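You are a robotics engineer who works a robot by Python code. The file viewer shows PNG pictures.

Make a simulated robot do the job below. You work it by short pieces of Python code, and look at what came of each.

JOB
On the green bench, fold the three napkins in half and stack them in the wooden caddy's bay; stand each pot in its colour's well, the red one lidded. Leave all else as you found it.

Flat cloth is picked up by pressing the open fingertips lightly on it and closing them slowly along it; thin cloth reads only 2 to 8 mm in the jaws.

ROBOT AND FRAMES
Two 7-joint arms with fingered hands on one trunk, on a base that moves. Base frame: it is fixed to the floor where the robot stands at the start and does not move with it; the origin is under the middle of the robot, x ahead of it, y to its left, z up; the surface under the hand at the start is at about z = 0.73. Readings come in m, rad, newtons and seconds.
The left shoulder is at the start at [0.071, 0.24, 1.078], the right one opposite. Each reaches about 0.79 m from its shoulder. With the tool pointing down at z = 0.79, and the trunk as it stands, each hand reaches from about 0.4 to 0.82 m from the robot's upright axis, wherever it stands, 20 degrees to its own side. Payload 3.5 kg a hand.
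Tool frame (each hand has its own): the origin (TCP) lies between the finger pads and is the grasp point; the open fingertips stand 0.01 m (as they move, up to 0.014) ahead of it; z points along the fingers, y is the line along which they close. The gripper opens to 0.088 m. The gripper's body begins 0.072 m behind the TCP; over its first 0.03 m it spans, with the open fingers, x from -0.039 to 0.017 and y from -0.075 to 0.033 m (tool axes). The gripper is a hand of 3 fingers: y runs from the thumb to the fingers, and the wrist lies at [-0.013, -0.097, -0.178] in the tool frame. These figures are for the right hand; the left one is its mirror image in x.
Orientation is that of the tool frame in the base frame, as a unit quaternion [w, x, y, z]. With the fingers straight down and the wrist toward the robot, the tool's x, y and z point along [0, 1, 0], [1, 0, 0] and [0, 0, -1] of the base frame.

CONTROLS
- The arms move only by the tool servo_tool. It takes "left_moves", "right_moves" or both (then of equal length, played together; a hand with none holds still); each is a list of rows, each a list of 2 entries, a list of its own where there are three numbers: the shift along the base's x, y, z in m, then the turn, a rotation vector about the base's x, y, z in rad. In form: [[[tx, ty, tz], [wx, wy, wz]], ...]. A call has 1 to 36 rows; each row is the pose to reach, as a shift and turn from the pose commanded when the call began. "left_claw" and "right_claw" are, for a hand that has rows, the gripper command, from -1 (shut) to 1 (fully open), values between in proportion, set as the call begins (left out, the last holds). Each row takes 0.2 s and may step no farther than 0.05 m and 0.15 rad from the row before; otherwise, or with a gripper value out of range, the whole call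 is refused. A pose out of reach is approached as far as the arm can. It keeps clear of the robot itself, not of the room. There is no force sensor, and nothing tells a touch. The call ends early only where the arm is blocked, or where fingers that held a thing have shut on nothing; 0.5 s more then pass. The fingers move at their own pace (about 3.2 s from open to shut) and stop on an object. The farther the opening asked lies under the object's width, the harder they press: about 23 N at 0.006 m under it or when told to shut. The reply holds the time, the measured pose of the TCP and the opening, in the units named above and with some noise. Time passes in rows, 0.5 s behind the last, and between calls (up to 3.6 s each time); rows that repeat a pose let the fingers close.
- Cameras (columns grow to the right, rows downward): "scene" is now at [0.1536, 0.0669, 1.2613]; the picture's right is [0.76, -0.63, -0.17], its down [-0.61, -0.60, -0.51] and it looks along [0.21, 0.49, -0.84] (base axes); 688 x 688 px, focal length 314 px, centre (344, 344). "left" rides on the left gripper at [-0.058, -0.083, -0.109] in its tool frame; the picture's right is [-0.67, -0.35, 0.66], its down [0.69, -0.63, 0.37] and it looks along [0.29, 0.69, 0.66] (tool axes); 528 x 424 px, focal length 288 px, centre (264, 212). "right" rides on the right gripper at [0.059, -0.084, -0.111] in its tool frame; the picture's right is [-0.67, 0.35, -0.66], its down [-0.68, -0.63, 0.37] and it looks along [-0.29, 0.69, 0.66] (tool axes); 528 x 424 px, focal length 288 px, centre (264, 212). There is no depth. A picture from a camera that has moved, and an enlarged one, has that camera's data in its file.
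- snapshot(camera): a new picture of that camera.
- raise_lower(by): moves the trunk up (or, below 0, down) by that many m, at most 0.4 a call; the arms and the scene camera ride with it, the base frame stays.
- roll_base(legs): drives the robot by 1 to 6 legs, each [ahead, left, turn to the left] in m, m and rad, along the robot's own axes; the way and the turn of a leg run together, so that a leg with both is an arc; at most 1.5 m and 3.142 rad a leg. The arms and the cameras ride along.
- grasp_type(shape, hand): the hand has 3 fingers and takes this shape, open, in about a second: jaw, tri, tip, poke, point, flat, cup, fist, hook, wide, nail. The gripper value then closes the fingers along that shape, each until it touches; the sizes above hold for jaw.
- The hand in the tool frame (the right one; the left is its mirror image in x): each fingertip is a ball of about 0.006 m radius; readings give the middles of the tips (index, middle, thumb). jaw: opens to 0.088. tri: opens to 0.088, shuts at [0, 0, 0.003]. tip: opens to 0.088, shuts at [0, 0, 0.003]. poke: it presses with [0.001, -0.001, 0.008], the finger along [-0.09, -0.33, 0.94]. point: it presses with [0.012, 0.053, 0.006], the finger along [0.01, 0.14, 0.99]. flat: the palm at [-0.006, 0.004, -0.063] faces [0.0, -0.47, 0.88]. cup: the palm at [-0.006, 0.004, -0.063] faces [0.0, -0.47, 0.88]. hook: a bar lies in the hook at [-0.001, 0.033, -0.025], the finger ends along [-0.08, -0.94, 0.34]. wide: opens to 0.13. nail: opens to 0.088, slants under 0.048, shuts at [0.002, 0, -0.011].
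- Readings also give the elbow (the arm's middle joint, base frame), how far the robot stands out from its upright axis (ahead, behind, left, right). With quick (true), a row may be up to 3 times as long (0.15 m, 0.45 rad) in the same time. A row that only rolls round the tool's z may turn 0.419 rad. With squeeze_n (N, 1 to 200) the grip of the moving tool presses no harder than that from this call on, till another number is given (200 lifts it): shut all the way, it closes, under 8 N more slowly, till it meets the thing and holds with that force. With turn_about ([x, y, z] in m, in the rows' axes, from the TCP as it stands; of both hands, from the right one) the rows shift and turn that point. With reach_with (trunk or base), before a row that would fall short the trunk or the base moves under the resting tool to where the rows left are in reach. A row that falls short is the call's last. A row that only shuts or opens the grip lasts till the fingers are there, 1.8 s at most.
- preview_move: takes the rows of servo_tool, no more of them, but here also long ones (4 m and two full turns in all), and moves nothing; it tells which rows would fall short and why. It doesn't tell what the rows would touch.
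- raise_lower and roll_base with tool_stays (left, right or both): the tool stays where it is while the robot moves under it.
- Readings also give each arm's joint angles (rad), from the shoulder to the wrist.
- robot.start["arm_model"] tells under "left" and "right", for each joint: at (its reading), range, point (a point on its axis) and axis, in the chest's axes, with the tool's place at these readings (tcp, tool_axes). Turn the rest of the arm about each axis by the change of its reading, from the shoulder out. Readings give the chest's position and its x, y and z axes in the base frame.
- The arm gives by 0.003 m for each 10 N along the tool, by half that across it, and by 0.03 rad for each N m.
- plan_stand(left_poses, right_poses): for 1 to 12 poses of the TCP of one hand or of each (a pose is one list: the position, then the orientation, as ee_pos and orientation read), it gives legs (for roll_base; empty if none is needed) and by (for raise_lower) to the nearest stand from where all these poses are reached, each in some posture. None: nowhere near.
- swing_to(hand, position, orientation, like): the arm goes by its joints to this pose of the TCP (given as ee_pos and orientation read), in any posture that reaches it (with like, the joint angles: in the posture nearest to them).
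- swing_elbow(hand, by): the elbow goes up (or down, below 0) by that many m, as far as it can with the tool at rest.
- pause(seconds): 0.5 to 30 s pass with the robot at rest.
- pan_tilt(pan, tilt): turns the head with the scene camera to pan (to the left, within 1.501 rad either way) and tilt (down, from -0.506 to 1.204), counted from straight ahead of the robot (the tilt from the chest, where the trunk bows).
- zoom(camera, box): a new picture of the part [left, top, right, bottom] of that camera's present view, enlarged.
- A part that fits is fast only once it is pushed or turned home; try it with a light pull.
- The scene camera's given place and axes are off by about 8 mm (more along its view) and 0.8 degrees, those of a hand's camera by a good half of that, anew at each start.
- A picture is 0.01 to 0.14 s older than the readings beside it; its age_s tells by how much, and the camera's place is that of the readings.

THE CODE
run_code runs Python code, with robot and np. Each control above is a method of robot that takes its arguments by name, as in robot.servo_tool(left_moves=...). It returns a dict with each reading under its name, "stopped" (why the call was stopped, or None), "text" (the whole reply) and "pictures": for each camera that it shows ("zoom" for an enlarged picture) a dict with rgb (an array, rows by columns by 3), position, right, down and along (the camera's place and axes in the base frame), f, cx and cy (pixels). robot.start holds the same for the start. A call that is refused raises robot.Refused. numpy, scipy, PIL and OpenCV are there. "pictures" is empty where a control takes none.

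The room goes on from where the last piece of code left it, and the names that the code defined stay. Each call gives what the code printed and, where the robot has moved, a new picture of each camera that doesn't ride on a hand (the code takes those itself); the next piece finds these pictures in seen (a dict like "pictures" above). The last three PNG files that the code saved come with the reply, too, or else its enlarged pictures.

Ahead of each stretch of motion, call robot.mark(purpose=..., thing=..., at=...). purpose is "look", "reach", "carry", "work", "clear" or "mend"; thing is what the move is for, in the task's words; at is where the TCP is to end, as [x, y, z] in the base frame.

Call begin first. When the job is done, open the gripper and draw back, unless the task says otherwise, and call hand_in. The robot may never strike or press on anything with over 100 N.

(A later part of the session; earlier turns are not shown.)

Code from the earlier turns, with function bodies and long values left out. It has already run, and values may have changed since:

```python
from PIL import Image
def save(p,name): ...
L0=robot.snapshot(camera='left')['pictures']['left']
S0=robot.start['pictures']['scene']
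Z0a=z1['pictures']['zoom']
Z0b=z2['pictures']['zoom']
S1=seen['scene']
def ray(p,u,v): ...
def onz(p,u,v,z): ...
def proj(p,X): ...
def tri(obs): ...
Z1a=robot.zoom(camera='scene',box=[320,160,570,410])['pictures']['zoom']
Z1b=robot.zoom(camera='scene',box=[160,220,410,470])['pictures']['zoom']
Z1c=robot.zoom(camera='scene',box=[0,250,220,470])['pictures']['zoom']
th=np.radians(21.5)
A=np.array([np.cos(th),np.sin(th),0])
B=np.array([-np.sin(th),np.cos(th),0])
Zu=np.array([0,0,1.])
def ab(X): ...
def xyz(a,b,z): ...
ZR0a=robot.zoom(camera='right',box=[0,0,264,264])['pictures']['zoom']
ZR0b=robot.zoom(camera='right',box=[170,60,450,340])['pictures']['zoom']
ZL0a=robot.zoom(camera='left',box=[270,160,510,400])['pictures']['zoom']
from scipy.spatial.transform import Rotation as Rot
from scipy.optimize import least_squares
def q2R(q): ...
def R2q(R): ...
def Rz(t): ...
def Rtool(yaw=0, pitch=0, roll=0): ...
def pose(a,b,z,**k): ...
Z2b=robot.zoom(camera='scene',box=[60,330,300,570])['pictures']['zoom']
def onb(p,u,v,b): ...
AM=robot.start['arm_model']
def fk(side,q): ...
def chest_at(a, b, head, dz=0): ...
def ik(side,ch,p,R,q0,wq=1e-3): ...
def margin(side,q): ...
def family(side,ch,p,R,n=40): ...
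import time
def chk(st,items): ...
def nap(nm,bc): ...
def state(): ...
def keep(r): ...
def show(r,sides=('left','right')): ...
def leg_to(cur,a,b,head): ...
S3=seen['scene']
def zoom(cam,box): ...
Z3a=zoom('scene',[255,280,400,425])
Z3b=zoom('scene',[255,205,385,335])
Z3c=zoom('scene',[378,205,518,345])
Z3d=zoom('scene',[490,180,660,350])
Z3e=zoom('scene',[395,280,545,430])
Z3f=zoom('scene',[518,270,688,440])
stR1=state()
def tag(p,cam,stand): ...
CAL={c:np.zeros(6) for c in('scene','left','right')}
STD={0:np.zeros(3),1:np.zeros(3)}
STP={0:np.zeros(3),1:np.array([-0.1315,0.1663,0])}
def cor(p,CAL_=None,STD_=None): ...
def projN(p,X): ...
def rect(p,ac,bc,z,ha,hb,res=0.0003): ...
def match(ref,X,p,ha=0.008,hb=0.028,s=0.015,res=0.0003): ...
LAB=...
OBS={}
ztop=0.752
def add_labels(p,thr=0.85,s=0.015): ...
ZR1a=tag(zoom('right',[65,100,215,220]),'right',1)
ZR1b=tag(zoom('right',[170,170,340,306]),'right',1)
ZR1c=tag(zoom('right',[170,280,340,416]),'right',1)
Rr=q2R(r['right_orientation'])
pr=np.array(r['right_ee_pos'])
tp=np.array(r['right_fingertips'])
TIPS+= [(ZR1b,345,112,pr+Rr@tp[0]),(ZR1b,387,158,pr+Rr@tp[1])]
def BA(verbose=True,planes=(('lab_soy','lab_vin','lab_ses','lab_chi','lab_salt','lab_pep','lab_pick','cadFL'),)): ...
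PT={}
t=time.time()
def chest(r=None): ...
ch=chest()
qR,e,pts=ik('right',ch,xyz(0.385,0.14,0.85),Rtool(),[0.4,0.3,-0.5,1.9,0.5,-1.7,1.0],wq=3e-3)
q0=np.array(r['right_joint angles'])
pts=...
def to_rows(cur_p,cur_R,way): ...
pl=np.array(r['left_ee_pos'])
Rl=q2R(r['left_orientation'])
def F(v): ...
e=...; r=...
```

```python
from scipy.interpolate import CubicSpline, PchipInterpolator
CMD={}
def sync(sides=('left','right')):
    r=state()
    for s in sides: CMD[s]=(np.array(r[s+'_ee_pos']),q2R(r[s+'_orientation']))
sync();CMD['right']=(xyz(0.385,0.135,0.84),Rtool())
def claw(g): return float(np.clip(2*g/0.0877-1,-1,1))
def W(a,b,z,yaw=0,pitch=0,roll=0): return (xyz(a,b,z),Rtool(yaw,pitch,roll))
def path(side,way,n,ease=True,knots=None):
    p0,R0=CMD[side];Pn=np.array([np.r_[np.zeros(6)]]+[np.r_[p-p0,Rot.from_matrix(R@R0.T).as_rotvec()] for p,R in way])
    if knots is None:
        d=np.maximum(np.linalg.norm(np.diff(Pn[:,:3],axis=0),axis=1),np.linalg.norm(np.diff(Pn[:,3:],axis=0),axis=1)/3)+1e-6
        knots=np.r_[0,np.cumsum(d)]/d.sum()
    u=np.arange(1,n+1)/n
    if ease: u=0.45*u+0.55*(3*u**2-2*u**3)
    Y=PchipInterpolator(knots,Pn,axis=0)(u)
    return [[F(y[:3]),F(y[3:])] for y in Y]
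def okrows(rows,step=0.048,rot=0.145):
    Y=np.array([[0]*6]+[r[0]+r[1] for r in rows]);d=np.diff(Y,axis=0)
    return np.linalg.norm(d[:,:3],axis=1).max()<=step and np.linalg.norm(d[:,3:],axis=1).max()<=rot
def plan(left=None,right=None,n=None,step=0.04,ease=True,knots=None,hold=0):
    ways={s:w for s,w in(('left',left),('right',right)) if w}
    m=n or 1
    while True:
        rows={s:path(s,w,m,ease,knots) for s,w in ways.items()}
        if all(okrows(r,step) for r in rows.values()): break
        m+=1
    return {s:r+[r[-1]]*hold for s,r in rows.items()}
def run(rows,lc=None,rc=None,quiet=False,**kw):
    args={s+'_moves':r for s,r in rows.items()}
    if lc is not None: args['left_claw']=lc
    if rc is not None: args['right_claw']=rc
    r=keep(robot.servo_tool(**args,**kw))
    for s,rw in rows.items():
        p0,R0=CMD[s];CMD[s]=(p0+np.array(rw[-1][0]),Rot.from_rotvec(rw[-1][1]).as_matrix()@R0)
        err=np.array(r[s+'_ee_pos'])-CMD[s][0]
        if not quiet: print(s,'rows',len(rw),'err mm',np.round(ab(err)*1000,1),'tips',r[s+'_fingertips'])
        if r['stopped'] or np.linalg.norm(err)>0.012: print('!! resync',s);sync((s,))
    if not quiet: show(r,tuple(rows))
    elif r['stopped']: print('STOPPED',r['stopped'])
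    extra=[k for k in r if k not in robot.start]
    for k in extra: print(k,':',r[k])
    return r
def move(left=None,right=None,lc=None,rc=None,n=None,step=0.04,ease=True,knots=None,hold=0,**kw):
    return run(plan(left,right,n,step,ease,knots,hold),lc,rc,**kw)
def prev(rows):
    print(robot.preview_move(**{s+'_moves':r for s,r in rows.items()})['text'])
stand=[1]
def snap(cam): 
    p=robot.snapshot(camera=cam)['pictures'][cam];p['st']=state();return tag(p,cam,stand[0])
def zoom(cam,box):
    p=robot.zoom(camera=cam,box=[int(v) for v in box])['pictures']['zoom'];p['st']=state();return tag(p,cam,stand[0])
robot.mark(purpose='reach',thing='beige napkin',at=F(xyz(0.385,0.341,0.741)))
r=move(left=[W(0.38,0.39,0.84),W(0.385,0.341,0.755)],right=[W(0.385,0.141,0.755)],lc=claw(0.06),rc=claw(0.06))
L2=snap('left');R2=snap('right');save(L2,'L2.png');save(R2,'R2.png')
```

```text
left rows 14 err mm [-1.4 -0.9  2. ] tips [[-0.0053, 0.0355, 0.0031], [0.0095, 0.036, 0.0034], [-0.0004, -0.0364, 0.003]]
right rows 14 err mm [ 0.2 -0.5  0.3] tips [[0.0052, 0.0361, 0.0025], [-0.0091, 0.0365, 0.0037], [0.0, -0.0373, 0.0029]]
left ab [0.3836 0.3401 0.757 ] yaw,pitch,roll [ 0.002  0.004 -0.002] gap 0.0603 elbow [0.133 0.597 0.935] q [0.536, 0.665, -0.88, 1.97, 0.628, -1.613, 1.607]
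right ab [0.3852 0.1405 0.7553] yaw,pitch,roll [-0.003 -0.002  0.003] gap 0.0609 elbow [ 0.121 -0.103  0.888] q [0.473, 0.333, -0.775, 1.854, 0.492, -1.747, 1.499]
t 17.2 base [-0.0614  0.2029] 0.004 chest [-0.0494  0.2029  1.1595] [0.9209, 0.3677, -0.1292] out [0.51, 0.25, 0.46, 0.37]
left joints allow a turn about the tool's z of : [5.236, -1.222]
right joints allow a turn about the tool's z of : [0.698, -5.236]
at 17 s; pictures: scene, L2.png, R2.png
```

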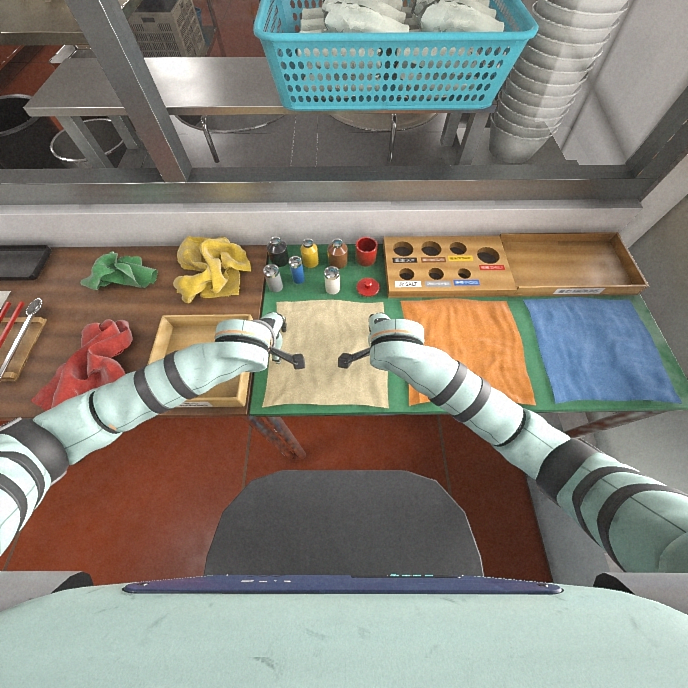

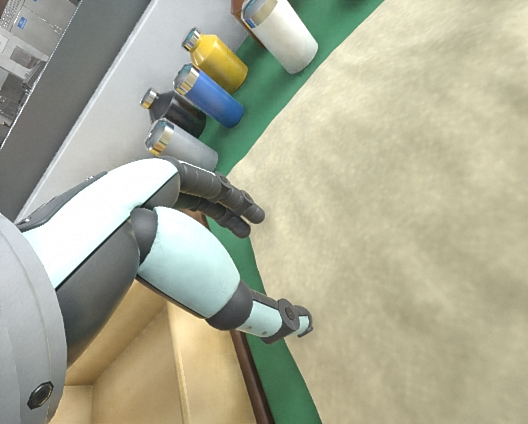

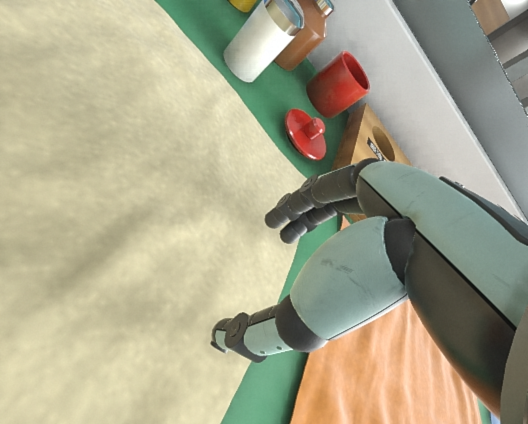

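```python
r=move(left=[W(0.385,0.341,0.7365)],right=[W(0.385,0.141,0.7365)],n=4)
L3=zoom('left',[180,150,380,380]);R3=zoom('right',[150,150,350,380])
```

```text
left rows 4 err mm [-1.7 -0.6  3.9] tips [[-0.0053, 0.0355, 0.0031], [0.0097, 0.0375, 0.0028], [-0.0004, -0.0364, 0.003]]
right rows 4 err mm [-0.3  0.   3.2] tips [[0.0052, 0.0361, 0.0025], [-0.0091, 0.0365, 0.0037], [0.0, -0.0373, 0.0029]]
left ab [0.3833 0.3404 0.7404] yaw,pitch,roll [ 0.005  0.006 -0.001] gap 0.0605 elbow [0.132 0.596 0.933] q [0.536, 0.665, -0.915, 1.925, 0.583, -1.552, 1.611]
right ab [0.3847 0.141  0.7397] yaw,pitch,roll [-0.003  0.005  0.003] gap 0.0607 elbow [ 0.123 -0.106  0.889] q [0.48, 0.347, -0.813, 1.813, 0.459, -1.684, 1.518]
t 18.4 base [-0.0614  0.2029] 0.004 chest [-0.0505  0.2028  1.1587] [0.921, 0.3677, -0.1289] out [0.5, 0.25, 0.46, 0.38]
left joints allow a turn about the tool's z of : [1.047, -1.396]
right joints allow a turn about the tool's z of : [0.698, -5.236]
at 18 s; pictures: scene, 046_zoom.png, 047_zoom.png
```

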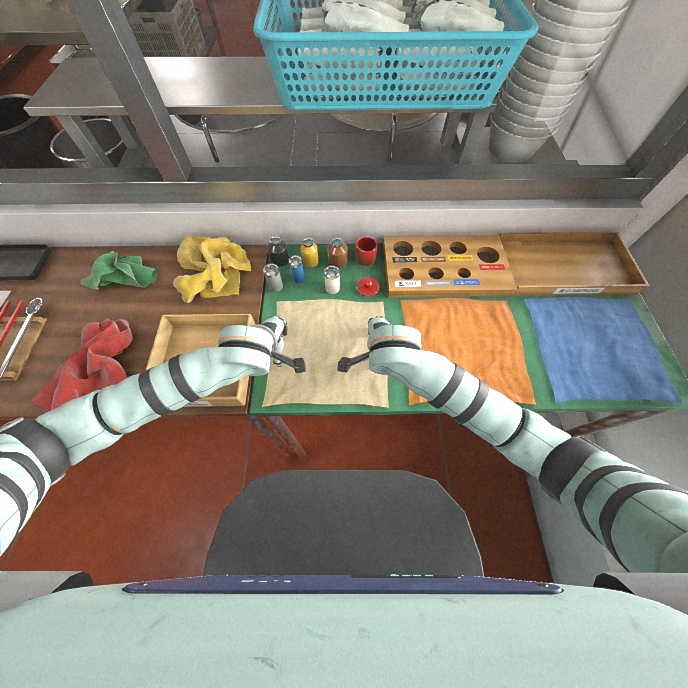

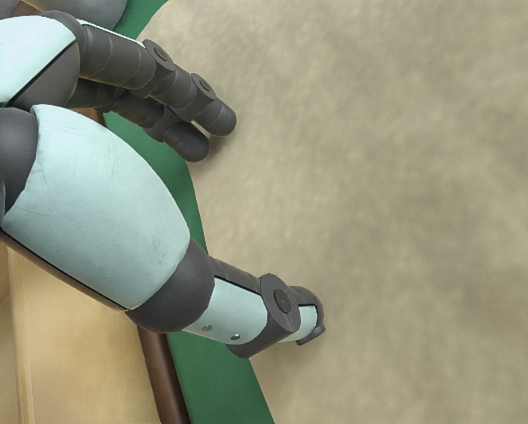

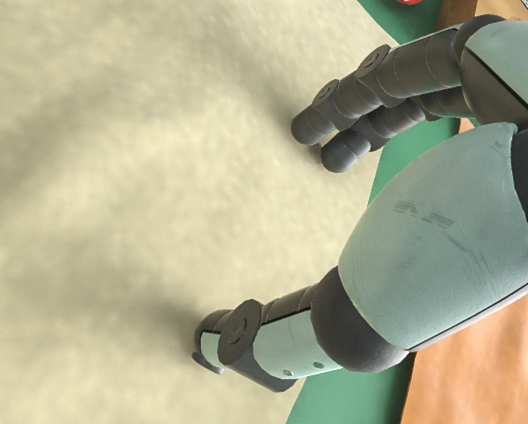

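```python
robot.mark(purpose='work',thing='beige napkin',at=F(xyz(0.385,0.341,0.739)))
rows=plan(left=[W(0.385,0.341,0.7372)],right=[W(0.385,0.141,0.738)],n=2,hold=10)
r=run(rows,lc=-1,rc=-1)
L4=snap('left');R4=snap('right');save(L4,'L4.png');save(R4,'R4.png')
Z=zoom('scene',[250,275,410,435]);save(Z,'Z.png')
```

```text
left rows 12 err mm [-1.3 -0.7  3.8] tips [[-0.0058, 0.0054, 0.003], [0.0077, -0.0006, 0.0021], [-0.001, -0.005, 0.001]]
right rows 12 err mm [-0.1  0.4  2.7] tips [[0.0062, 0.0068, 0.0041], [-0.0087, 0.0123, 0.0021], [-0.0011, -0.0002, 0.0004]]
left ab [0.3837 0.3403 0.741 ] yaw,pitch,roll [ 0.005  0.005 -0.004] gap 0.0 elbow [0.133 0.596 0.933] q [0.538, 0.665, -0.913, 1.929, 0.586, -1.555, 1.611]
right ab [0.3849 0.1414 0.7407] yaw,pitch,roll [-0.003  0.002  0.004] gap 0.0042 elbow [ 0.123 -0.106  0.889] q [0.48, 0.347, -0.81, 1.817, 0.466, -1.689, 1.515]
t 23.9 base [-0.0615  0.2031] 0.004 chest [-0.0499  0.2031  1.1585] [0.9209, 0.3677, -0.1296] out [0.49, 0.25, 0.46, 0.38]
left joints allow a turn about the tool's z of : [1.047, -1.396]
right joints allow a turn about the tool's z of : [0.698, -5.236]
at 24 s; pictures: scene, L4.png, R4.png, Z.png
```

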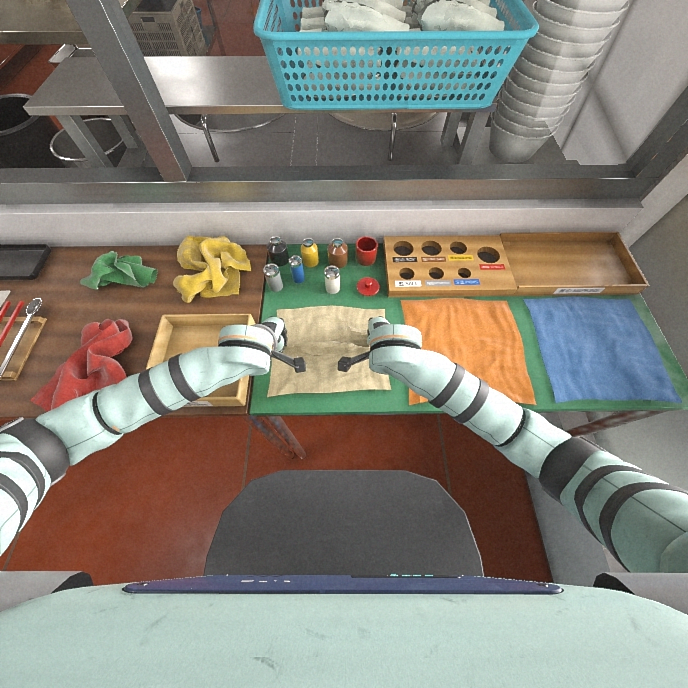

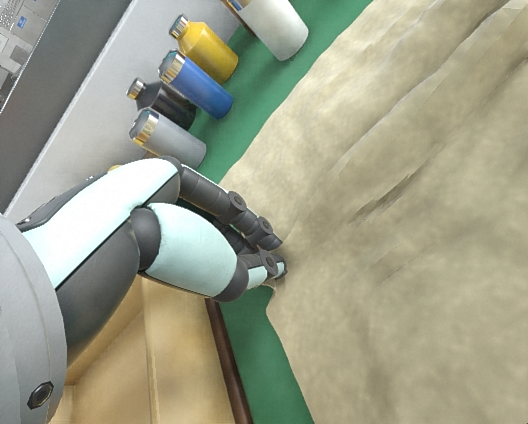

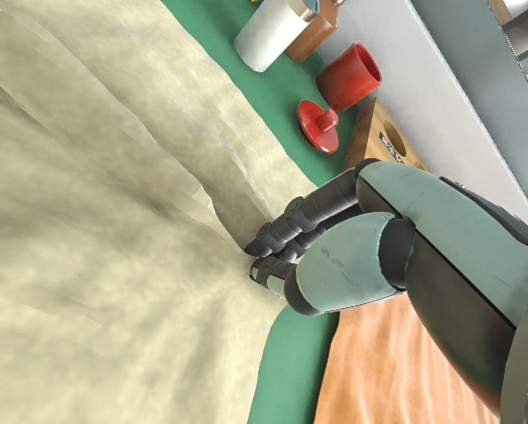

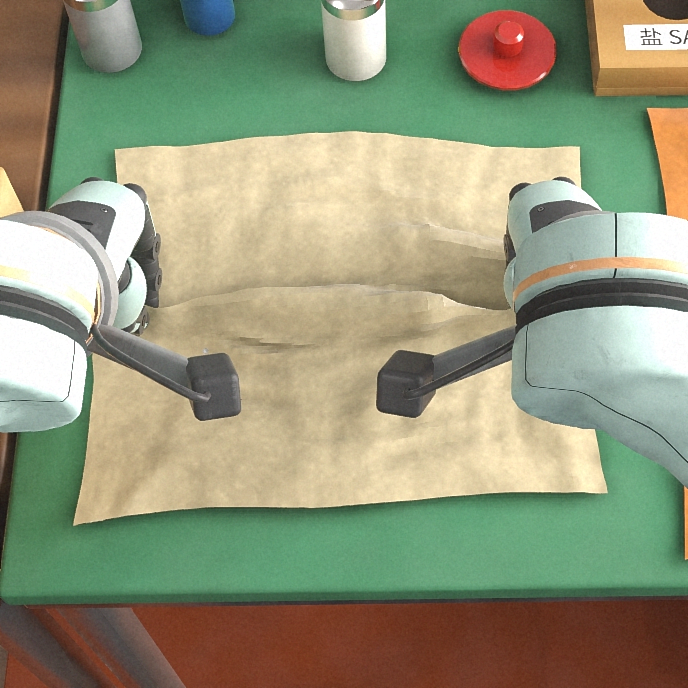

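```python
robot.mark(purpose='work',thing='beige napkin',at=F(xyz(0.39,0.341,0.87)))
r=move(left=[W(0.385,0.341,0.775)],right=[W(0.385,0.141,0.775)],n=5)
L5=zoom('left',[160,120,410,380]);R5=zoom('right',[120,120,370,380])
Z=zoom('scene',[250,275,410,435])
```

```text
left rows 5 err mm [-1.4 -0.2  2.4] tips [[-0.0058, 0.0054, 0.003], [0.0077, -0.0006, 0.0021], [-0.0019, -0.0039, 0.0019]]
right rows 5 err mm [0.5 0.1 0.4] tips [[0.0064, 0.0041, 0.0043], [-0.0088, 0.0111, 0.0019], [-0.0022, 0.0001, -0.0003]]
left ab [0.3836 0.3408 0.7774] yaw,pitch,roll [ 0.005  0.004 -0.002] gap 0.0 elbow [0.137 0.599 0.938] q [0.55, 0.677, -0.85, 2.026, 0.693, -1.691, 1.625]
right ab [0.3855 0.1411 0.7754] yaw,pitch,roll [-0.003 -0.002  0.003] gap 0.0022 elbow [ 0.124 -0.099  0.887] q [0.482, 0.319, -0.742, 1.906, 0.543, -1.834, 1.504]
t 25.4 base [-0.0614  0.2029] 0.004 chest [-0.049   0.2031  1.1585] [0.9208, 0.3676, -0.1304] out [0.49, 0.25, 0.47, 0.37]
left joints allow a turn about the tool's z of : [5.236, -1.222]
right joints allow a turn about the tool's z of : [0.698, -5.236]
at 25 s; pictures: scene, 055_zoom.png, 056_zoom.png, 057_zoom.png
```

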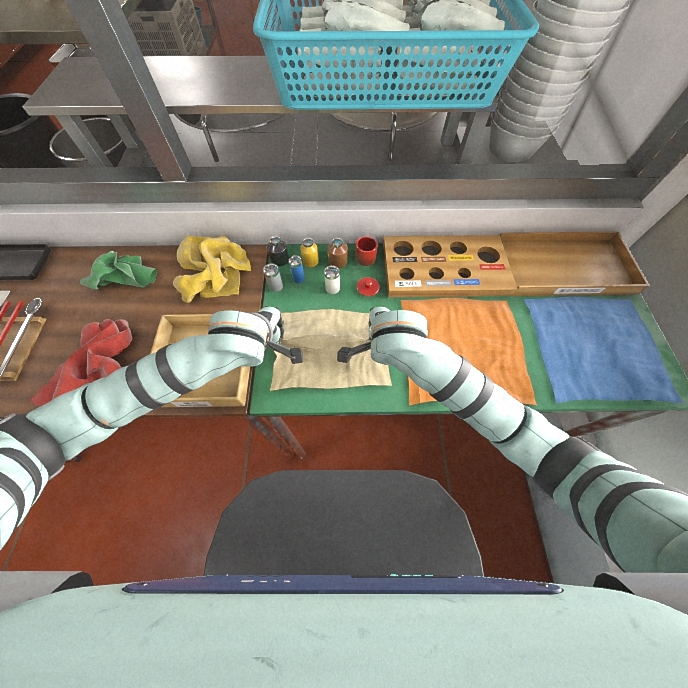

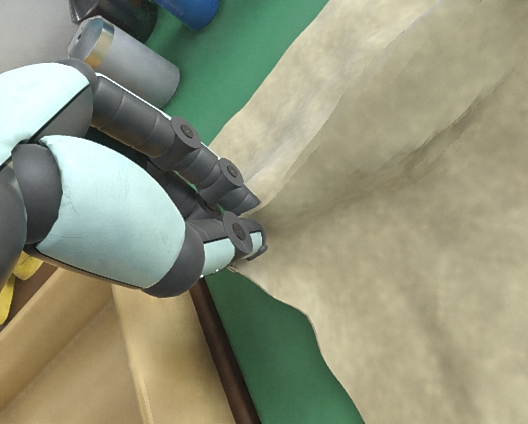

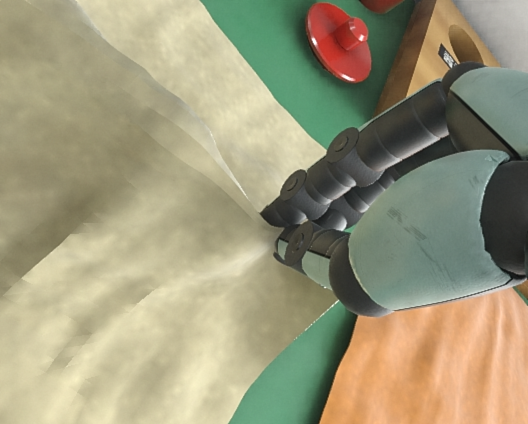

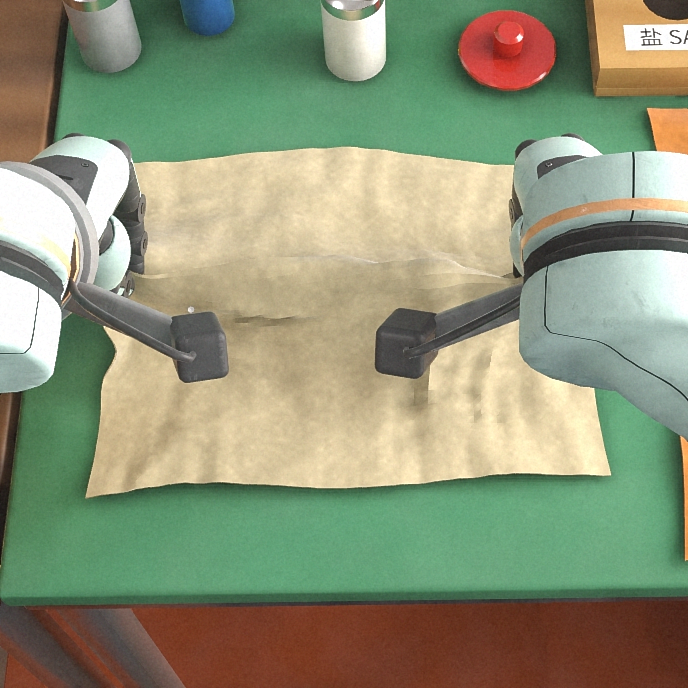

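```python
robot.mark(purpose='work',thing='beige napkin',at=F(xyz(0.41,0.341,0.89)))
rows=plan(left=[W(0.385,0.341,0.85,pitch=0.1),W(0.41,0.341,0.89,pitch=0.25)],right=[W(0.385,0.141,0.85,pitch=0.1),W(0.41,0.141,0.89,pitch=0.25)],n=8)
r=run(rows)
L6=snap('left');R6=snap('right');save(L6,'L6.png');save(R6,'R6.png')
Z=zoom('scene',[240,250,420,430]);save(Z,'Z.png')
```

```text
left rows 8 err mm [-1.1 -0.5  2.4] tips [[-0.0058, 0.0054, 0.003], [0.0077, -0.0006, 0.0021], [-0.0019, -0.0039, 0.0019]]
right rows 8 err mm [0.2 0.4 0.6] tips [[0.0061, 0.0038, 0.0037], [-0.0102, 0.0109, 0.0019], [-0.0022, 0.0001, -0.0003]]
left ab [0.4089 0.3405 0.8924] yaw,pitch,roll [0.002 0.256 0.002] gap 0.0 elbow [0.159 0.606 0.96 ] q [0.635, 0.716, -0.754, 2.248, 0.7, -1.887, 1.703]
right ab [0.4102 0.1414 0.8906] yaw,pitch,roll [-0.001  0.248 -0.001] gap 0.0018 elbow [ 0.148 -0.088  0.898] q [0.564, 0.295, -0.674, 2.122, 0.503, -2.026, 1.518]
t 27.5 base [-0.0614  0.2029] 0.004 chest [-0.049   0.203   1.1592] [0.9208, 0.3677, -0.1298] out [0.51, 0.25, 0.48, 0.36]
left joints allow a turn about the tool's z of : [5.411, -1.222]
right joints allow a turn about the tool's z of : [0.698, -5.585]
at 28 s; pictures: scene, L6.png, R6.png, Z.png
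```

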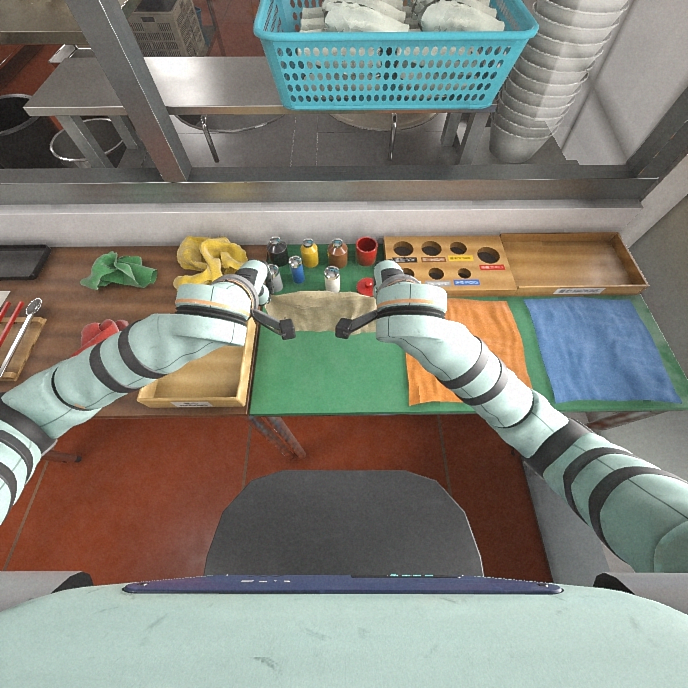

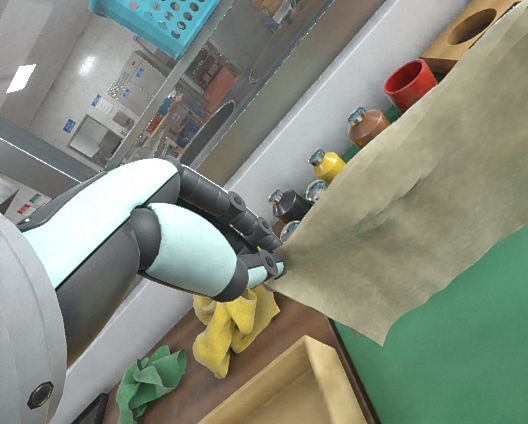

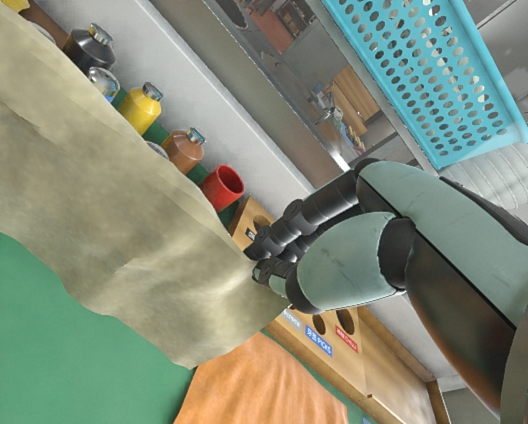

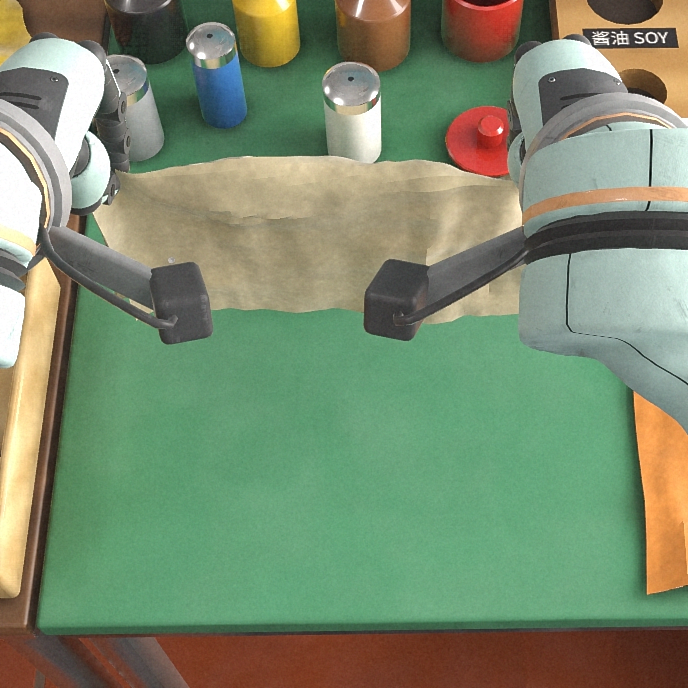

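```python
print('hang',ab(tri([(cor(L6),384,347),(cor(Z),136,321)])[0]))
# base outline in robot frame from two trunk heights
def to_robot(p,x,y,h):
    q=dict(p);Rm=Rz(-h);q['position']=Rm@(np.array(p['position'])-[x,y,0])
    for k in('right','down','along'): q[k]=Rm@np.array(p[k])
    return q
a1=to_robot(cor(S1),-0.0013,-0.0005,-0.004);a3=to_robot(cor(S3),-0.1315,0.1663,0.379)
for (u1,v1),(u3,v3) in [((277,479),(279,471)),((412,479),(408,471)),((443,489),(438,481)),((472,530),(466,519))]:
    print(tri([(a1,u1,v1),(a3,u3,v3)]))
im=Image.fromarray(S3['rgb']).crop((480,380,688,588)).resize((832,832),Image.BICUBIC);im.save('c.png')
Zw=zoom('scene',[540,90,688,280]);save(Zw,'Zw.png')
```

```text
hang [0.3896 0.3435 0.7913]
(array([0.2097, 0.1304, 0.6344]), [array([-3.9, -0.3]), array([3.4, 0.3])])
(array([ 0.2121, -0.1317,  0.6127]), [array([ 2.6, -0.4]), array([-2.3,  0.4])])
(array([ 0.1962, -0.2085,  0.5503]), [array([ 3.7, -0.6]), array([-3.2,  0.6])])
(array([ 0.1176, -0.2816,  0.4813]), [array([ 4.2, -0.7]), array([-3.7,  0.7])])
at 29 s; pictures: c.png, Zw.png
```

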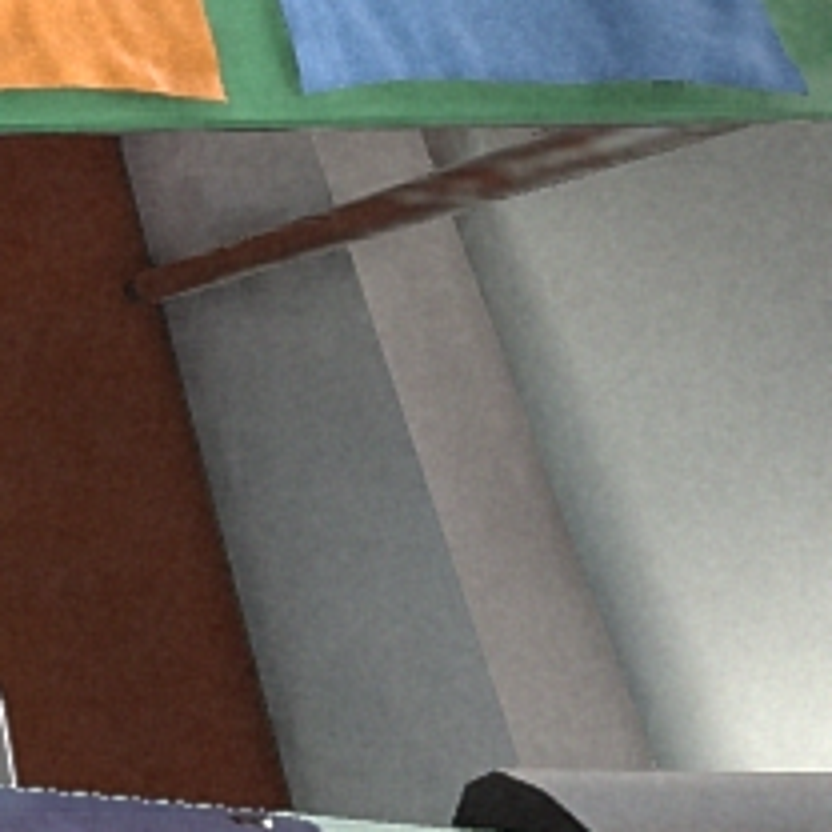

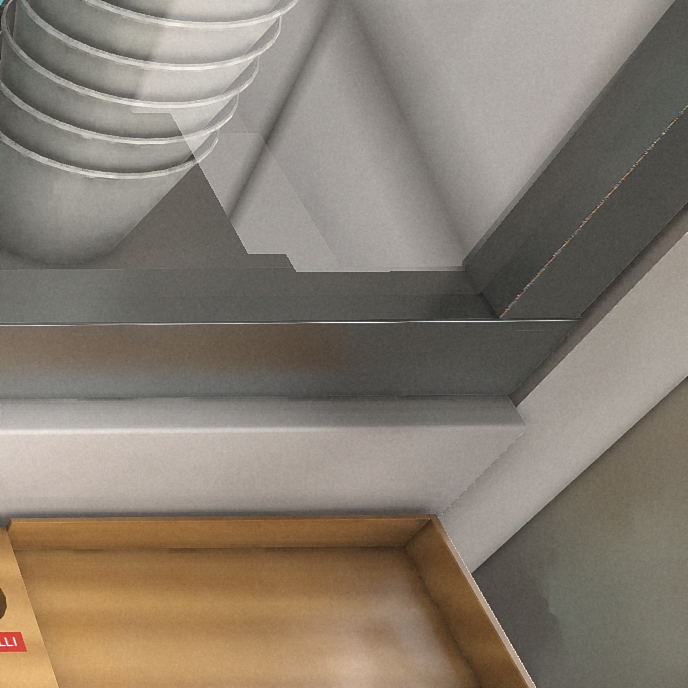

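```python
def line_along(axis,obs):
    M=[];y=[]
    for p,u,v in obs:
        o,d=ray(cor(p),u,v);n=np.cross(d,axis);n/=np.linalg.norm(n);M.append(n);y.append(n@o)
    M.append(axis);y.append(0)
    return ab(np.linalg.lstsq(np.array(M),np.array(y),rcond=None)[0])
print('floor',line_along(A,[(S3,537.5,520),(Z2b,560,489)]))
print('plinth front',line_along(A,[(S3,590,510),(Z2b,560,396)]))
print('plinth back',line_along(A,[(S3,620,505),(Z2b,560,314)]))
print('white/steel vertical',line_along(Zu,[(Zw,580,475),(Z1a,376,62)]))
print('corner vertical',line_along(Zu,[(Zw,485,467),(Z1a,315,35)]))
print('sill front top',line_along(B,[(Zw,200,430),(Z0a,400,37),(ZL0a,65,145),(ZR1a,490,36)]))
print('sill/frame',line_along(B,[(Zw,200,398),(Z0a,600,18),(ZR0a,330,90)]))
print('frame top',line_along(B,[(Zw,200,323),(ZR0a,410,95),(ZR0b,260,78)]))
print('bench back',ab(onz(cor(Z3b),215,209,0.729)),'front',ab(onz(cor(Z3a),340,630,0.729)))
```

```text
floor [-0.     -0.5169  0.0017]
plinth front [-0.     -0.5233  0.2912]
plinth back [-0.     -0.6152  0.294 ]
white/steel vertical [ 0.7424 -0.6041  0.    ]
corner vertical [ 0.7223 -0.5086  0.    ]
sill front top [0.6313 0.     0.8894]
sill/frame [ 0.6021 -0.      0.9357]
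frame top [ 0.7233 -0.      0.8964]
bench back [0.6941 0.3357 0.729 ] front [0.2465 0.2401 0.729 ]
at 29 s; pictures: none, as the robot has not moved
```

```python
def ona(p,u,v,a):
    o,d=ray(p,u,v); return o+d*(a-o@A)/(d@A)
print('sill',ab(ona(cor(Zw),200,430,0.722)),'bay floor corner',ab(tri([(cor(Z3d),486,247),(cor(Z1a),293,84)])[0]))
def chest_at(a,b,head,dz=0):
    r=state();x,y,h=r['robot x, y, heading'];C,CA=chest(r);Rh=Rz(th+head-h)
    return xyz(a,b,0)+Rh@(C-[x,y,0])+[0,0,dz],Rh@CA
qn={'right':np.array([0.6,0.3,-0.6,1.8,0.5,-1.6,1.3]),'left':np.array([0.6,0.5,-0.7,1.8,0.5,-1.6,1.5])}
bay=[('bayhi','left',(0.695,-0.242,0.865),dict(pitch=0.4)),('bayhi','right',(0.695,-0.442,0.865),dict(pitch=0.4)),('baymid','left',(0.69,-0.242,0.84),dict(pitch=0.4)),('baymid','right',(0.69,-0.442,0.84),dict(pitch=0.4)),('baylo','left',(0.575,-0.242,0.75),dict(pitch=0.15)),('baylo','right',(0.575,-0.442,0.75),dict(pitch=0.15))]
def nap(nm,bc): return [(nm,'left',(0.39,bc+0.1,0.738),{}),(nm,'right',(0.39,bc-0.1,0.738),{}),(nm+'up','left',(0.40,bc+0.1,0.85),dict(pitch=0.1)),(nm+'up','right',(0.40,bc-0.1,0.85),dict(pitch=0.1))]
for st in [(0.02,-0.13,-0.25),(0.03,-0.12,-0.18),(0.03,-0.10,-0.33)]:
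    print(st);chk(st,nap('orange',-0.051)+nap('blue',-0.343)+bay)
```

```text
sill [ 0.722  -0.2957  0.8212] bay floor corner [ 0.6945 -0.4778  0.7463]
(0.02, -0.13, -0.25)
orange     left  e=0.000 q=[-0.08  0.89 -0.61  2.29  0.37 -1.51  1.68] elbow=[0.16 0.31 0.95] m=0.22
orange     right e=0.000 q=[ 0.43  0.05 -0.99  1.73  0.29 -1.71  1.41] elbow=[ 0.11 -0.38  0.87] m=0.45
orangeup   left  e=0.020 q=[-0.2   0.1  -0.04  2.51  0.46 -1.78  0.82] elbow=[0.06 0.14 0.86] m=0.00
orangeup   right e=0.000 q=[ 0.45 -0.05 -0.89  1.98  0.37 -2.03  1.39] elbow=[ 0.13 -0.36  0.88] m=0.35
blue       left  e=0.000 q=[ 0.38  0.01 -0.89  1.71  0.23 -1.98  1.84] elbow=[0.21 0.04 0.87] m=0.41
blue       right e=0.000 q=[ 0.28  0.77 -0.59  1.96  0.69 -1.22  0.95] elbow=[ 0.04 -0.58  0.93] m=0.56
blueup     left  e=0.000 q=[ 0.37 -0.14 -0.78  1.95  0.2  -2.27  1.71] elbow=[0.19 0.   0.87] m=0.26
blueup     right e=0.000 q=[ 0.31  0.79 -0.39  2.21  0.88 -1.51  1.02] elbow=[ 0.04 -0.59  0.94] m=0.30
bayhi      left  e=0.000 q=[ 1.06  0.22 -0.78  1.11  0.23 -1.41  1.66] elbow=[0.38 0.01 0.99] m=0.62
bayhi      right e=0.000 q=[ 1.03  0.46 -0.67  0.99  0.63 -0.67  0.65] elbow=[ 0.25 -0.51  1.01] m=0.86
baymid     left  e=0.000 q=[ 1.04  0.2  -0.81  1.07  0.18 -1.36  1.69] elbow=[0.38 0.01 0.99] m=0.60
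baymid     right e=0.000 q=[ 1.02  0.45 -0.72  0.96  0.58 -0.6   0.69] elbow=[ 0.25 -0.5   1.  ] m=0.85
baylo      left  e=0.000 q=[ 0.79  0.14 -0.81  1.27  0.28 -1.56  1.72] elbow=[0.33 0.03 0.93] m=0.54
baylo      right e=0.000 q=[ 0.72  0.52 -0.66  1.3   0.66 -0.91  0.73] elbow=[ 0.18 -0.53  0.95] m=0.92
(0.03, -0.12, -0.18)
orange     left  e=0.000 q=[ 0.01  0.83 -0.69  2.28  0.38 -1.57  1.65] elbow=[0.15 0.31 0.94] m=0.24
orange     right e=0.000 q=[ 0.36  0.12 -0.96  1.84  0.28 -1.75  1.44] elbow=[ 0.12 -0.39  0.86] m=0.52
orangeup   left  e=0.013 q=[-0.19 -0.15 -0.07  2.51  0.33 -1.76  0.57] elbow=[0.05 0.07 0.86] m=0.00
orangeup   right e=0.000 q=[ 0.38 -0.   -0.86  2.08  0.36 -2.08  1.39] elbow=[ 0.13 -0.35  0.87] m=0.40
blue       left  e=0.000 q=[ 0.41 -0.06 -0.95  1.64  0.22 -1.97  1.84] elbow=[0.21 0.04 0.87] m=0.35
blue       right e=0.000 q=[ 0.16  0.86 -0.52  2.02  0.67 -1.17  0.98] elbow=[ 0.04 -0.59  0.95] m=0.49
blueup     left  e=0.000 q=[ 0.41 -0.19 -0.85  1.87  0.2  -2.26  1.72] elbow=[0.2  0.   0.88] m=0.21
blueup     right e=0.000 q=[ 0.16  0.85 -0.28  2.29  0.89 -1.47  1.02] elbow=[ 0.04 -0.59  0.95] m=0.23
bayhi      left  e=0.000 q=[ 1.13  0.11 -0.83  0.99  0.21 -1.36  1.66] elbow=[0.38 0.01 1.  ] m=0.51
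bayhi      right e=0.000 q=[ 0.92  0.58 -0.61  1.18  0.62 -0.74  0.72] elbow=[ 0.26 -0.52  1.  ] m=0.99
baymid     left  e=0.000 q=[ 1.1   0.09 -0.86  0.95  0.16 -1.31  1.7 ] elbow=[0.37 0.01 1.  ] m=0.49
baymid     right e=0.000 q=[ 0.9   0.58 -0.65  1.14  0.57 -0.67  0.75] elbow=[ 0.25 -0.52  0.99] m=0.98
baylo      left  e=0.000 q=[ 0.84  0.05 -0.86  1.17  0.26 -1.52  1.72] elbow=[0.32 0.03 0.94] m=0.45
baylo      right e=0.000 q=[ 0.62  0.63 -0.6   1.43  0.66 -0.93  0.78] elbow=[ 0.18 -0.54  0.95] m=1.03
(0.03, -0.1, -0.33)
orange     left  e=0.000 q=[-0.14  0.82 -0.62  2.34  0.31 -1.61  1.75] elbow=[0.18 0.32 0.94] m=0.18
orange     right e=0.000 q=[ 0.43  0.1  -1.01  1.77  0.33 -1.67  1.35] elbow=[ 0.1  -0.37  0.87] m=0.50
orangeup   left  e=0.034 q=[-0.29 -0.22 -0.03  2.51  0.2  -1.62  0.55] elbow=[0.05 0.07 0.87] m=0.00
orangeup   right e=0.000 q=[ 0.46 -0.   -0.91  2.02  0.43 -2.01  1.34] elbow=[ 0.12 -0.35  0.87] m=0.40
blue       left  e=0.000 q=[ 0.36 -0.04 -0.86  1.68  0.2  -2.02  1.89] elbow=[0.22 0.04 0.87] m=0.36
blue       right e=0.000 q=[ 0.34  0.77 -0.61  1.89  0.76 -1.16  0.83] elbow=[ 0.02 -0.56  0.94] m=0.62
blueup     left  e=0.000 q=[ 0.36 -0.19 -0.77  1.91  0.14 -2.3   1.76] elbow=[0.2  0.01 0.87] m=0.21
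blueup     right e=0.000 q=[ 0.36  0.8  -0.4   2.15  0.94 -1.44  0.91] elbow=[ 0.03 -0.57  0.95] m=0.37
bayhi      left  e=0.000 q=[ 1.02  0.23 -0.75  1.16  0.23 -1.5   1.71] elbow=[0.4  0.03 0.99] m=0.64
bayhi      right e=0.000 q=[ 1.1   0.4  -0.69  0.86  0.75 -0.59  0.46] elbow=[ 0.25 -0.48  1.02] m=0.80
baymid     left  e=0.000 q=[ 1.    0.22 -0.79  1.12  0.18 -1.46  1.75] elbow=[0.4  0.02 0.98] m=0.62
baymid     right e=0.000 q=[ 1.09  0.4  -0.75  0.83  0.73 -0.51  0.49] elbow=[ 0.25 -0.47  1.01] m=0.79
baylo      left  e=0.000 q=[ 0.76  0.14 -0.78  1.29  0.27 -1.63  1.79] elbow=[0.34 0.04 0.92] m=0.54
baylo      right e=0.000 q=[ 0.78  0.49 -0.67  1.21  0.73 -0.85  0.59] elbow=[ 0.17 -0.5   0.95] m=0.89
at 29 s; pictures: none, as the robot has not moved
```

```python
def swivel(side,q,CA=None):
    p,R,pts=fk(side,q);S_,E_,W_=pts[1],pts[3],pts[5]
    n=(W_-S_)/np.linalg.norm(W_-S_);dn=np.array([0.13,0,-0.99]);u=dn-(dn@n)*n;u/=np.linalg.norm(u);v=np.cross(n,u)
    e=E_-S_;s=np.arctan2(e@v,e@u);return s if side=='left' else -s
for s,q in [('left',[0.536, 0.665, -0.88, 1.97, 0.628, -1.613, 1.607]),('left',[0.536, 0.665, -0.915, 1.925, 0.583, -1.552, 1.611]),('left',[0.635, 0.716, -0.754, 2.248, 0.7, -1.887, 1.703]),('right',[0.51, 0.262, -0.616, 2.042, 0.709, -2.115, 1.524]),('right',[0.473, 0.333, -0.775, 1.854, 0.492, -1.747, 1.499]),('right',[0.564, 0.295, -0.674, 2.122, 0.503, -2.026, 1.518])]:
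    print(s,swivel(s,q))
def iks(side,ch,p,R,sw=0.7,q0=None):
    C,CA=ch;pl=CA.T@(np.array(p)-C);Rl=CA.T@R;rg=np.array(AM[side]['range'])
    def f(q):
        pp,RR,_=fk(side,q);return np.r_[pp-pl,0.3*Rot.from_matrix(RR@Rl.T).as_rotvec(),0.01*(swivel(side,q)-sw)]
    s=least_squares(f,np.array(qn[side] if q0 is None else q0),bounds=(rg[:,0],rg[:,1]),max_nfev=60)
    return s.x,np.linalg.norm(s.fun[:6]),(C+(CA@fk(side,s.x)[2].T).T)
def chk(st,items,sw=0.7):
    ch=chest_at(*st)
    for nm,side,(a,b,z),k in items:
        q,e,pts=iks(side,ch,xyz(a,b,z),Rtool(**k),sw)
        print(f'{nm:10s} {side:5s} e={e:.3f} q={np.round(q,2)} elbow={np.round(ab(pts[3]),2)} m={margin(side,q).min():.2f}')
for st in [(0.05,-0.05,-0.3),(0.05,-0.07,-0.4),(0.04,-0.08,-0.25)]:
    print(st);chk(st,nap('blue',-0.343)+bay)
```

```text
left 0.9673020584884334
left 0.9892364964191704
left 0.958588528201752
right 0.46399003458548177
right 0.5747807690209259
right 0.5280341366450412
(0.05, -0.05, -0.3)
blue       left  e=0.000 q=[ 0.77 -0.01 -1.22  1.48  0.7  -2.17  2.43] elbow=[0.33 0.05 0.92] m=0.39
blue       right e=0.000 q=[ 0.1   0.55 -0.16  1.89  0.88 -1.28  0.39] elbow=[ 0.01 -0.45  0.89] m=0.62
blueup     left  e=0.000 q=[ 0.88 -0.02 -1.11  1.73  1.09 -2.76  2.73] elbow=[0.35 0.04 0.94] m=0.11
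blueup     right e=0.000 q=[ 0.16  0.63 -0.04  2.14  1.06 -1.53  0.58] elbow=[ 0.02 -0.48  0.91] m=0.37
bayhi      left  e=0.000 q=[ 1.1   0.02 -0.7   0.94  0.1  -1.46  1.71] elbow=[0.4  0.02 1.  ] m=0.43
bayhi      right e=0.000 q=[ 0.95  0.44 -0.38  0.98  0.83 -0.7   0.2 ] elbow=[ 0.25 -0.44  0.99] m=0.84
baymid     left  e=0.000 q=[ 1.08  0.   -0.73  0.89  0.05 -1.4   1.74] elbow=[0.39 0.02 0.99] m=0.41
baymid     right e=0.000 q=[ 0.92  0.42 -0.39  0.94  0.82 -0.63  0.15] elbow=[ 0.25 -0.44  0.98] m=0.82
baylo      left  e=0.000 q=[ 0.9   0.   -0.9   1.08  0.3  -1.62  1.89] elbow=[0.36 0.04 0.95] m=0.40
baylo      right e=0.000 q=[ 0.62  0.47 -0.36  1.27  0.8  -0.93  0.3 ] elbow=[ 0.17 -0.45  0.93] m=0.88
(0.05, -0.07, -0.4)
blue       left  e=0.000 q=[ 0.7   0.13 -1.19  1.66  0.76 -2.29  2.54] elbow=[0.35 0.05 0.91] m=0.47
blue       right e=0.000 q=[ 0.23  0.55 -0.34  1.85  0.84 -1.28  0.47] elbow=[ 0.01 -0.47  0.9 ] m=0.67
blueup     left  e=0.000 q=[ 0.64  0.01 -0.97  1.88  0.93 -2.86  2.62] elbow=[0.32 0.03 0.9 ] m=0.00
blueup     right e=0.000 q=[ 0.3   0.61 -0.23  2.1   1.01 -1.53  0.65] elbow=[ 0.02 -0.49  0.91] m=0.41
bayhi      left  e=0.000 q=[ 0.95  0.2  -0.66  1.22  0.16 -1.6   1.72] elbow=[0.42 0.03 0.97] m=0.60
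bayhi      right e=0.000 q=[ 1.08  0.3  -0.48  0.81  0.82 -0.63  0.17] elbow=[ 0.25 -0.44  1.01] m=0.70
baymid     left  e=0.000 q=[ 0.93  0.18 -0.69  1.18  0.11 -1.55  1.75] elbow=[0.41 0.03 0.96] m=0.59
baymid     right e=0.000 q=[ 1.05  0.28 -0.49  0.77  0.82 -0.56  0.12] elbow=[ 0.25 -0.43  1.  ] m=0.68
baylo      left  e=0.000 q=[ 0.78  0.17 -0.85  1.32  0.35 -1.74  1.94] elbow=[0.38 0.05 0.93] m=0.57
baylo      right e=0.000 q=[ 0.74  0.38 -0.49  1.17  0.77 -0.89  0.33] elbow=[ 0.17 -0.46  0.94] m=0.78
(0.04, -0.08, -0.25)
blue       left  e=0.000 q=[ 0.75  0.05 -1.22  1.56  0.68 -2.15  2.36] elbow=[0.32 0.06 0.91] m=0.45
blue       right e=0.000 q=[ 0.07  0.55 -0.2   1.95  0.8  -1.29  0.51] elbow=[ 0.01 -0.48  0.89] m=0.57
blueup     left  e=0.000 q=[ 0.85  0.03 -1.11  1.8   1.05 -2.71  2.64] elbow=[0.34 0.04 0.93] m=0.16
blueup     right e=0.000 q=[ 0.14  0.63 -0.08  2.2   0.99 -1.56  0.69] elbow=[ 0.02 -0.5   0.91] m=0.31
bayhi      left  e=0.000 q=[ 1.09  0.04 -0.7   0.97  0.09 -1.41  1.65] elbow=[0.39 0.02 0.99] m=0.44
bayhi      right e=0.000 q=[ 0.91  0.45 -0.38  1.06  0.72 -0.74  0.35] elbow=[ 0.25 -0.46  0.98] m=0.85
baymid     left  e=0.000 q=[ 1.06  0.02 -0.72  0.92  0.04 -1.35  1.68] elbow=[0.38 0.01 0.99] m=0.42
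baymid     right e=0.000 q=[ 0.88  0.43 -0.39  1.03  0.7  -0.67  0.32] elbow=[ 0.24 -0.46  0.97] m=0.83
baylo      left  e=0.000 q=[ 0.88  0.03 -0.89  1.12  0.3  -1.58  1.83] elbow=[0.35 0.04 0.94] m=0.43
baylo      right e=0.000 q=[ 0.59  0.48 -0.37  1.33  0.73 -0.96  0.43] elbow=[ 0.17 -0.47  0.92] m=0.88
at 29 s; pictures: none, as the robot has not moved
```

```python
def roll(a,b,head):
    r0=state();cur=r0['robot x, y, heading']
    r=keep(robot.roll_base(legs=[leg_to(cur,a,b,head)]))
    new=r['robot x, y, heading'];Rm=Rz(new[2]-cur[2])
    for s in CMD:
        p,R=CMD[s];CMD[s]=(np.array([new[0],new[1],0])+Rm@(p-[cur[0],cur[1],0]),Rm@R)
        print(s,'err',np.round(ab(np.array(r[s+'_ee_pos'])-CMD[s][0])*1000,1))
    stand[0]=max(STD)+1;STD[stand[0]]=np.zeros(3);STP[stand[0]]=np.array([new[0],new[1],0])
    show(r);return r
robot.mark(purpose='carry',thing='beige napkin',at=F(xyz(0.575,-0.242,0.752)))
r=roll(0.035,-0.085,-0.25)
```

```text
left err [-4.1 -3.1  2.4]
right err [-3.  -2.1  0.4]
left ab [ 0.5281 -0.0648  0.8924] yaw,pitch,roll [-0.247  0.254  0.002] gap 0.0 elbow [0.351 0.254 0.96 ] q [0.635, 0.714, -0.754, 2.248, 0.7, -1.888, 1.705]
right ab [ 0.4803 -0.2577  0.8904] yaw,pitch,roll [-0.251  0.247 -0.001] gap 0.0018 elbow [ 0.169 -0.416  0.898] q [0.564, 0.295, -0.674, 2.122, 0.503, -2.026, 1.518]
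t 31.2 base [ 0.0413 -0.0803] -0.243 chest [ 0.0506 -0.0845  1.1592] [0.9831, 0.1288, -0.1298] out [0.51, 0.26, 0.48, 0.36]
at 31 s; pictures: scene
```

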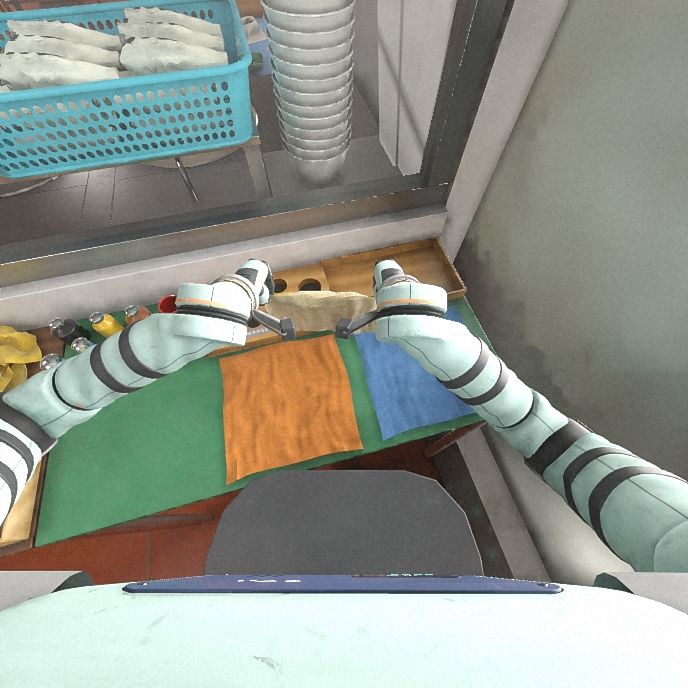

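```python
sync()
from PIL import ImageDraw
def overlay(p,pts,name,r=4):
    im=Image.fromarray(p['rgb']).copy();d=ImageDraw.Draw(im);pc=cor(p)
    for X in pts:
        u,v=projN(pc,X);d.line([u-r,v,u+r,v],fill=(255,0,255));d.line([u,v-r,u,v+r],fill=(255,0,255))
    im.save(name)
Z4=zoom('scene',[200,200,500,500])
overlay(Z4,[PT[k] for k in PT if k.startswith(('bay','orange','blueF','blueN','cad'))],'o.png')
def pair(a,bc,z,yaw=0,pitch=0,half=0.1):
    d=np.array([-np.sin(yaw),np.cos(yaw)])*half
    return W(a+d[0],bc+d[1],z,yaw,pitch),W(a-d[0],bc-d[1],z,yaw,pitch)
def both(lst,**k):
    ps=[pair(*x) for x in lst]
    L=[p[0] for p in ps];R=[p[1] for p in ps]
    mid=[(CMD['left'][0]+CMD['right'][0])/2]+[(l[0]+r[0])/2 for l,r in zip(L,R)]
    d=np.linalg.norm(np.diff(mid,axis=0),axis=1)+1e-4
    return plan(left=L,right=R,knots=np.r_[0,np.cumsum(d)]/d.sum(),**k)
rows=both([(0.60,-0.29,0.888,-0.08,0.33),(0.69,-0.342,0.872,0,0.4)],n=10)
prev(rows)
```

```text
every row is in reach
left fingertips at the last pose, as now bent (base frame): [[0.739, 0.024, 0.871], [0.728, 0.035, 0.87], [0.728, 0.024, 0.869]]
right fingertips at the last pose, as now bent (base frame): [[0.807, -0.151, 0.87], [0.817, -0.164, 0.874], [0.805, -0.16, 0.872]]
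at 33 s; pictures: scene, o.png
```

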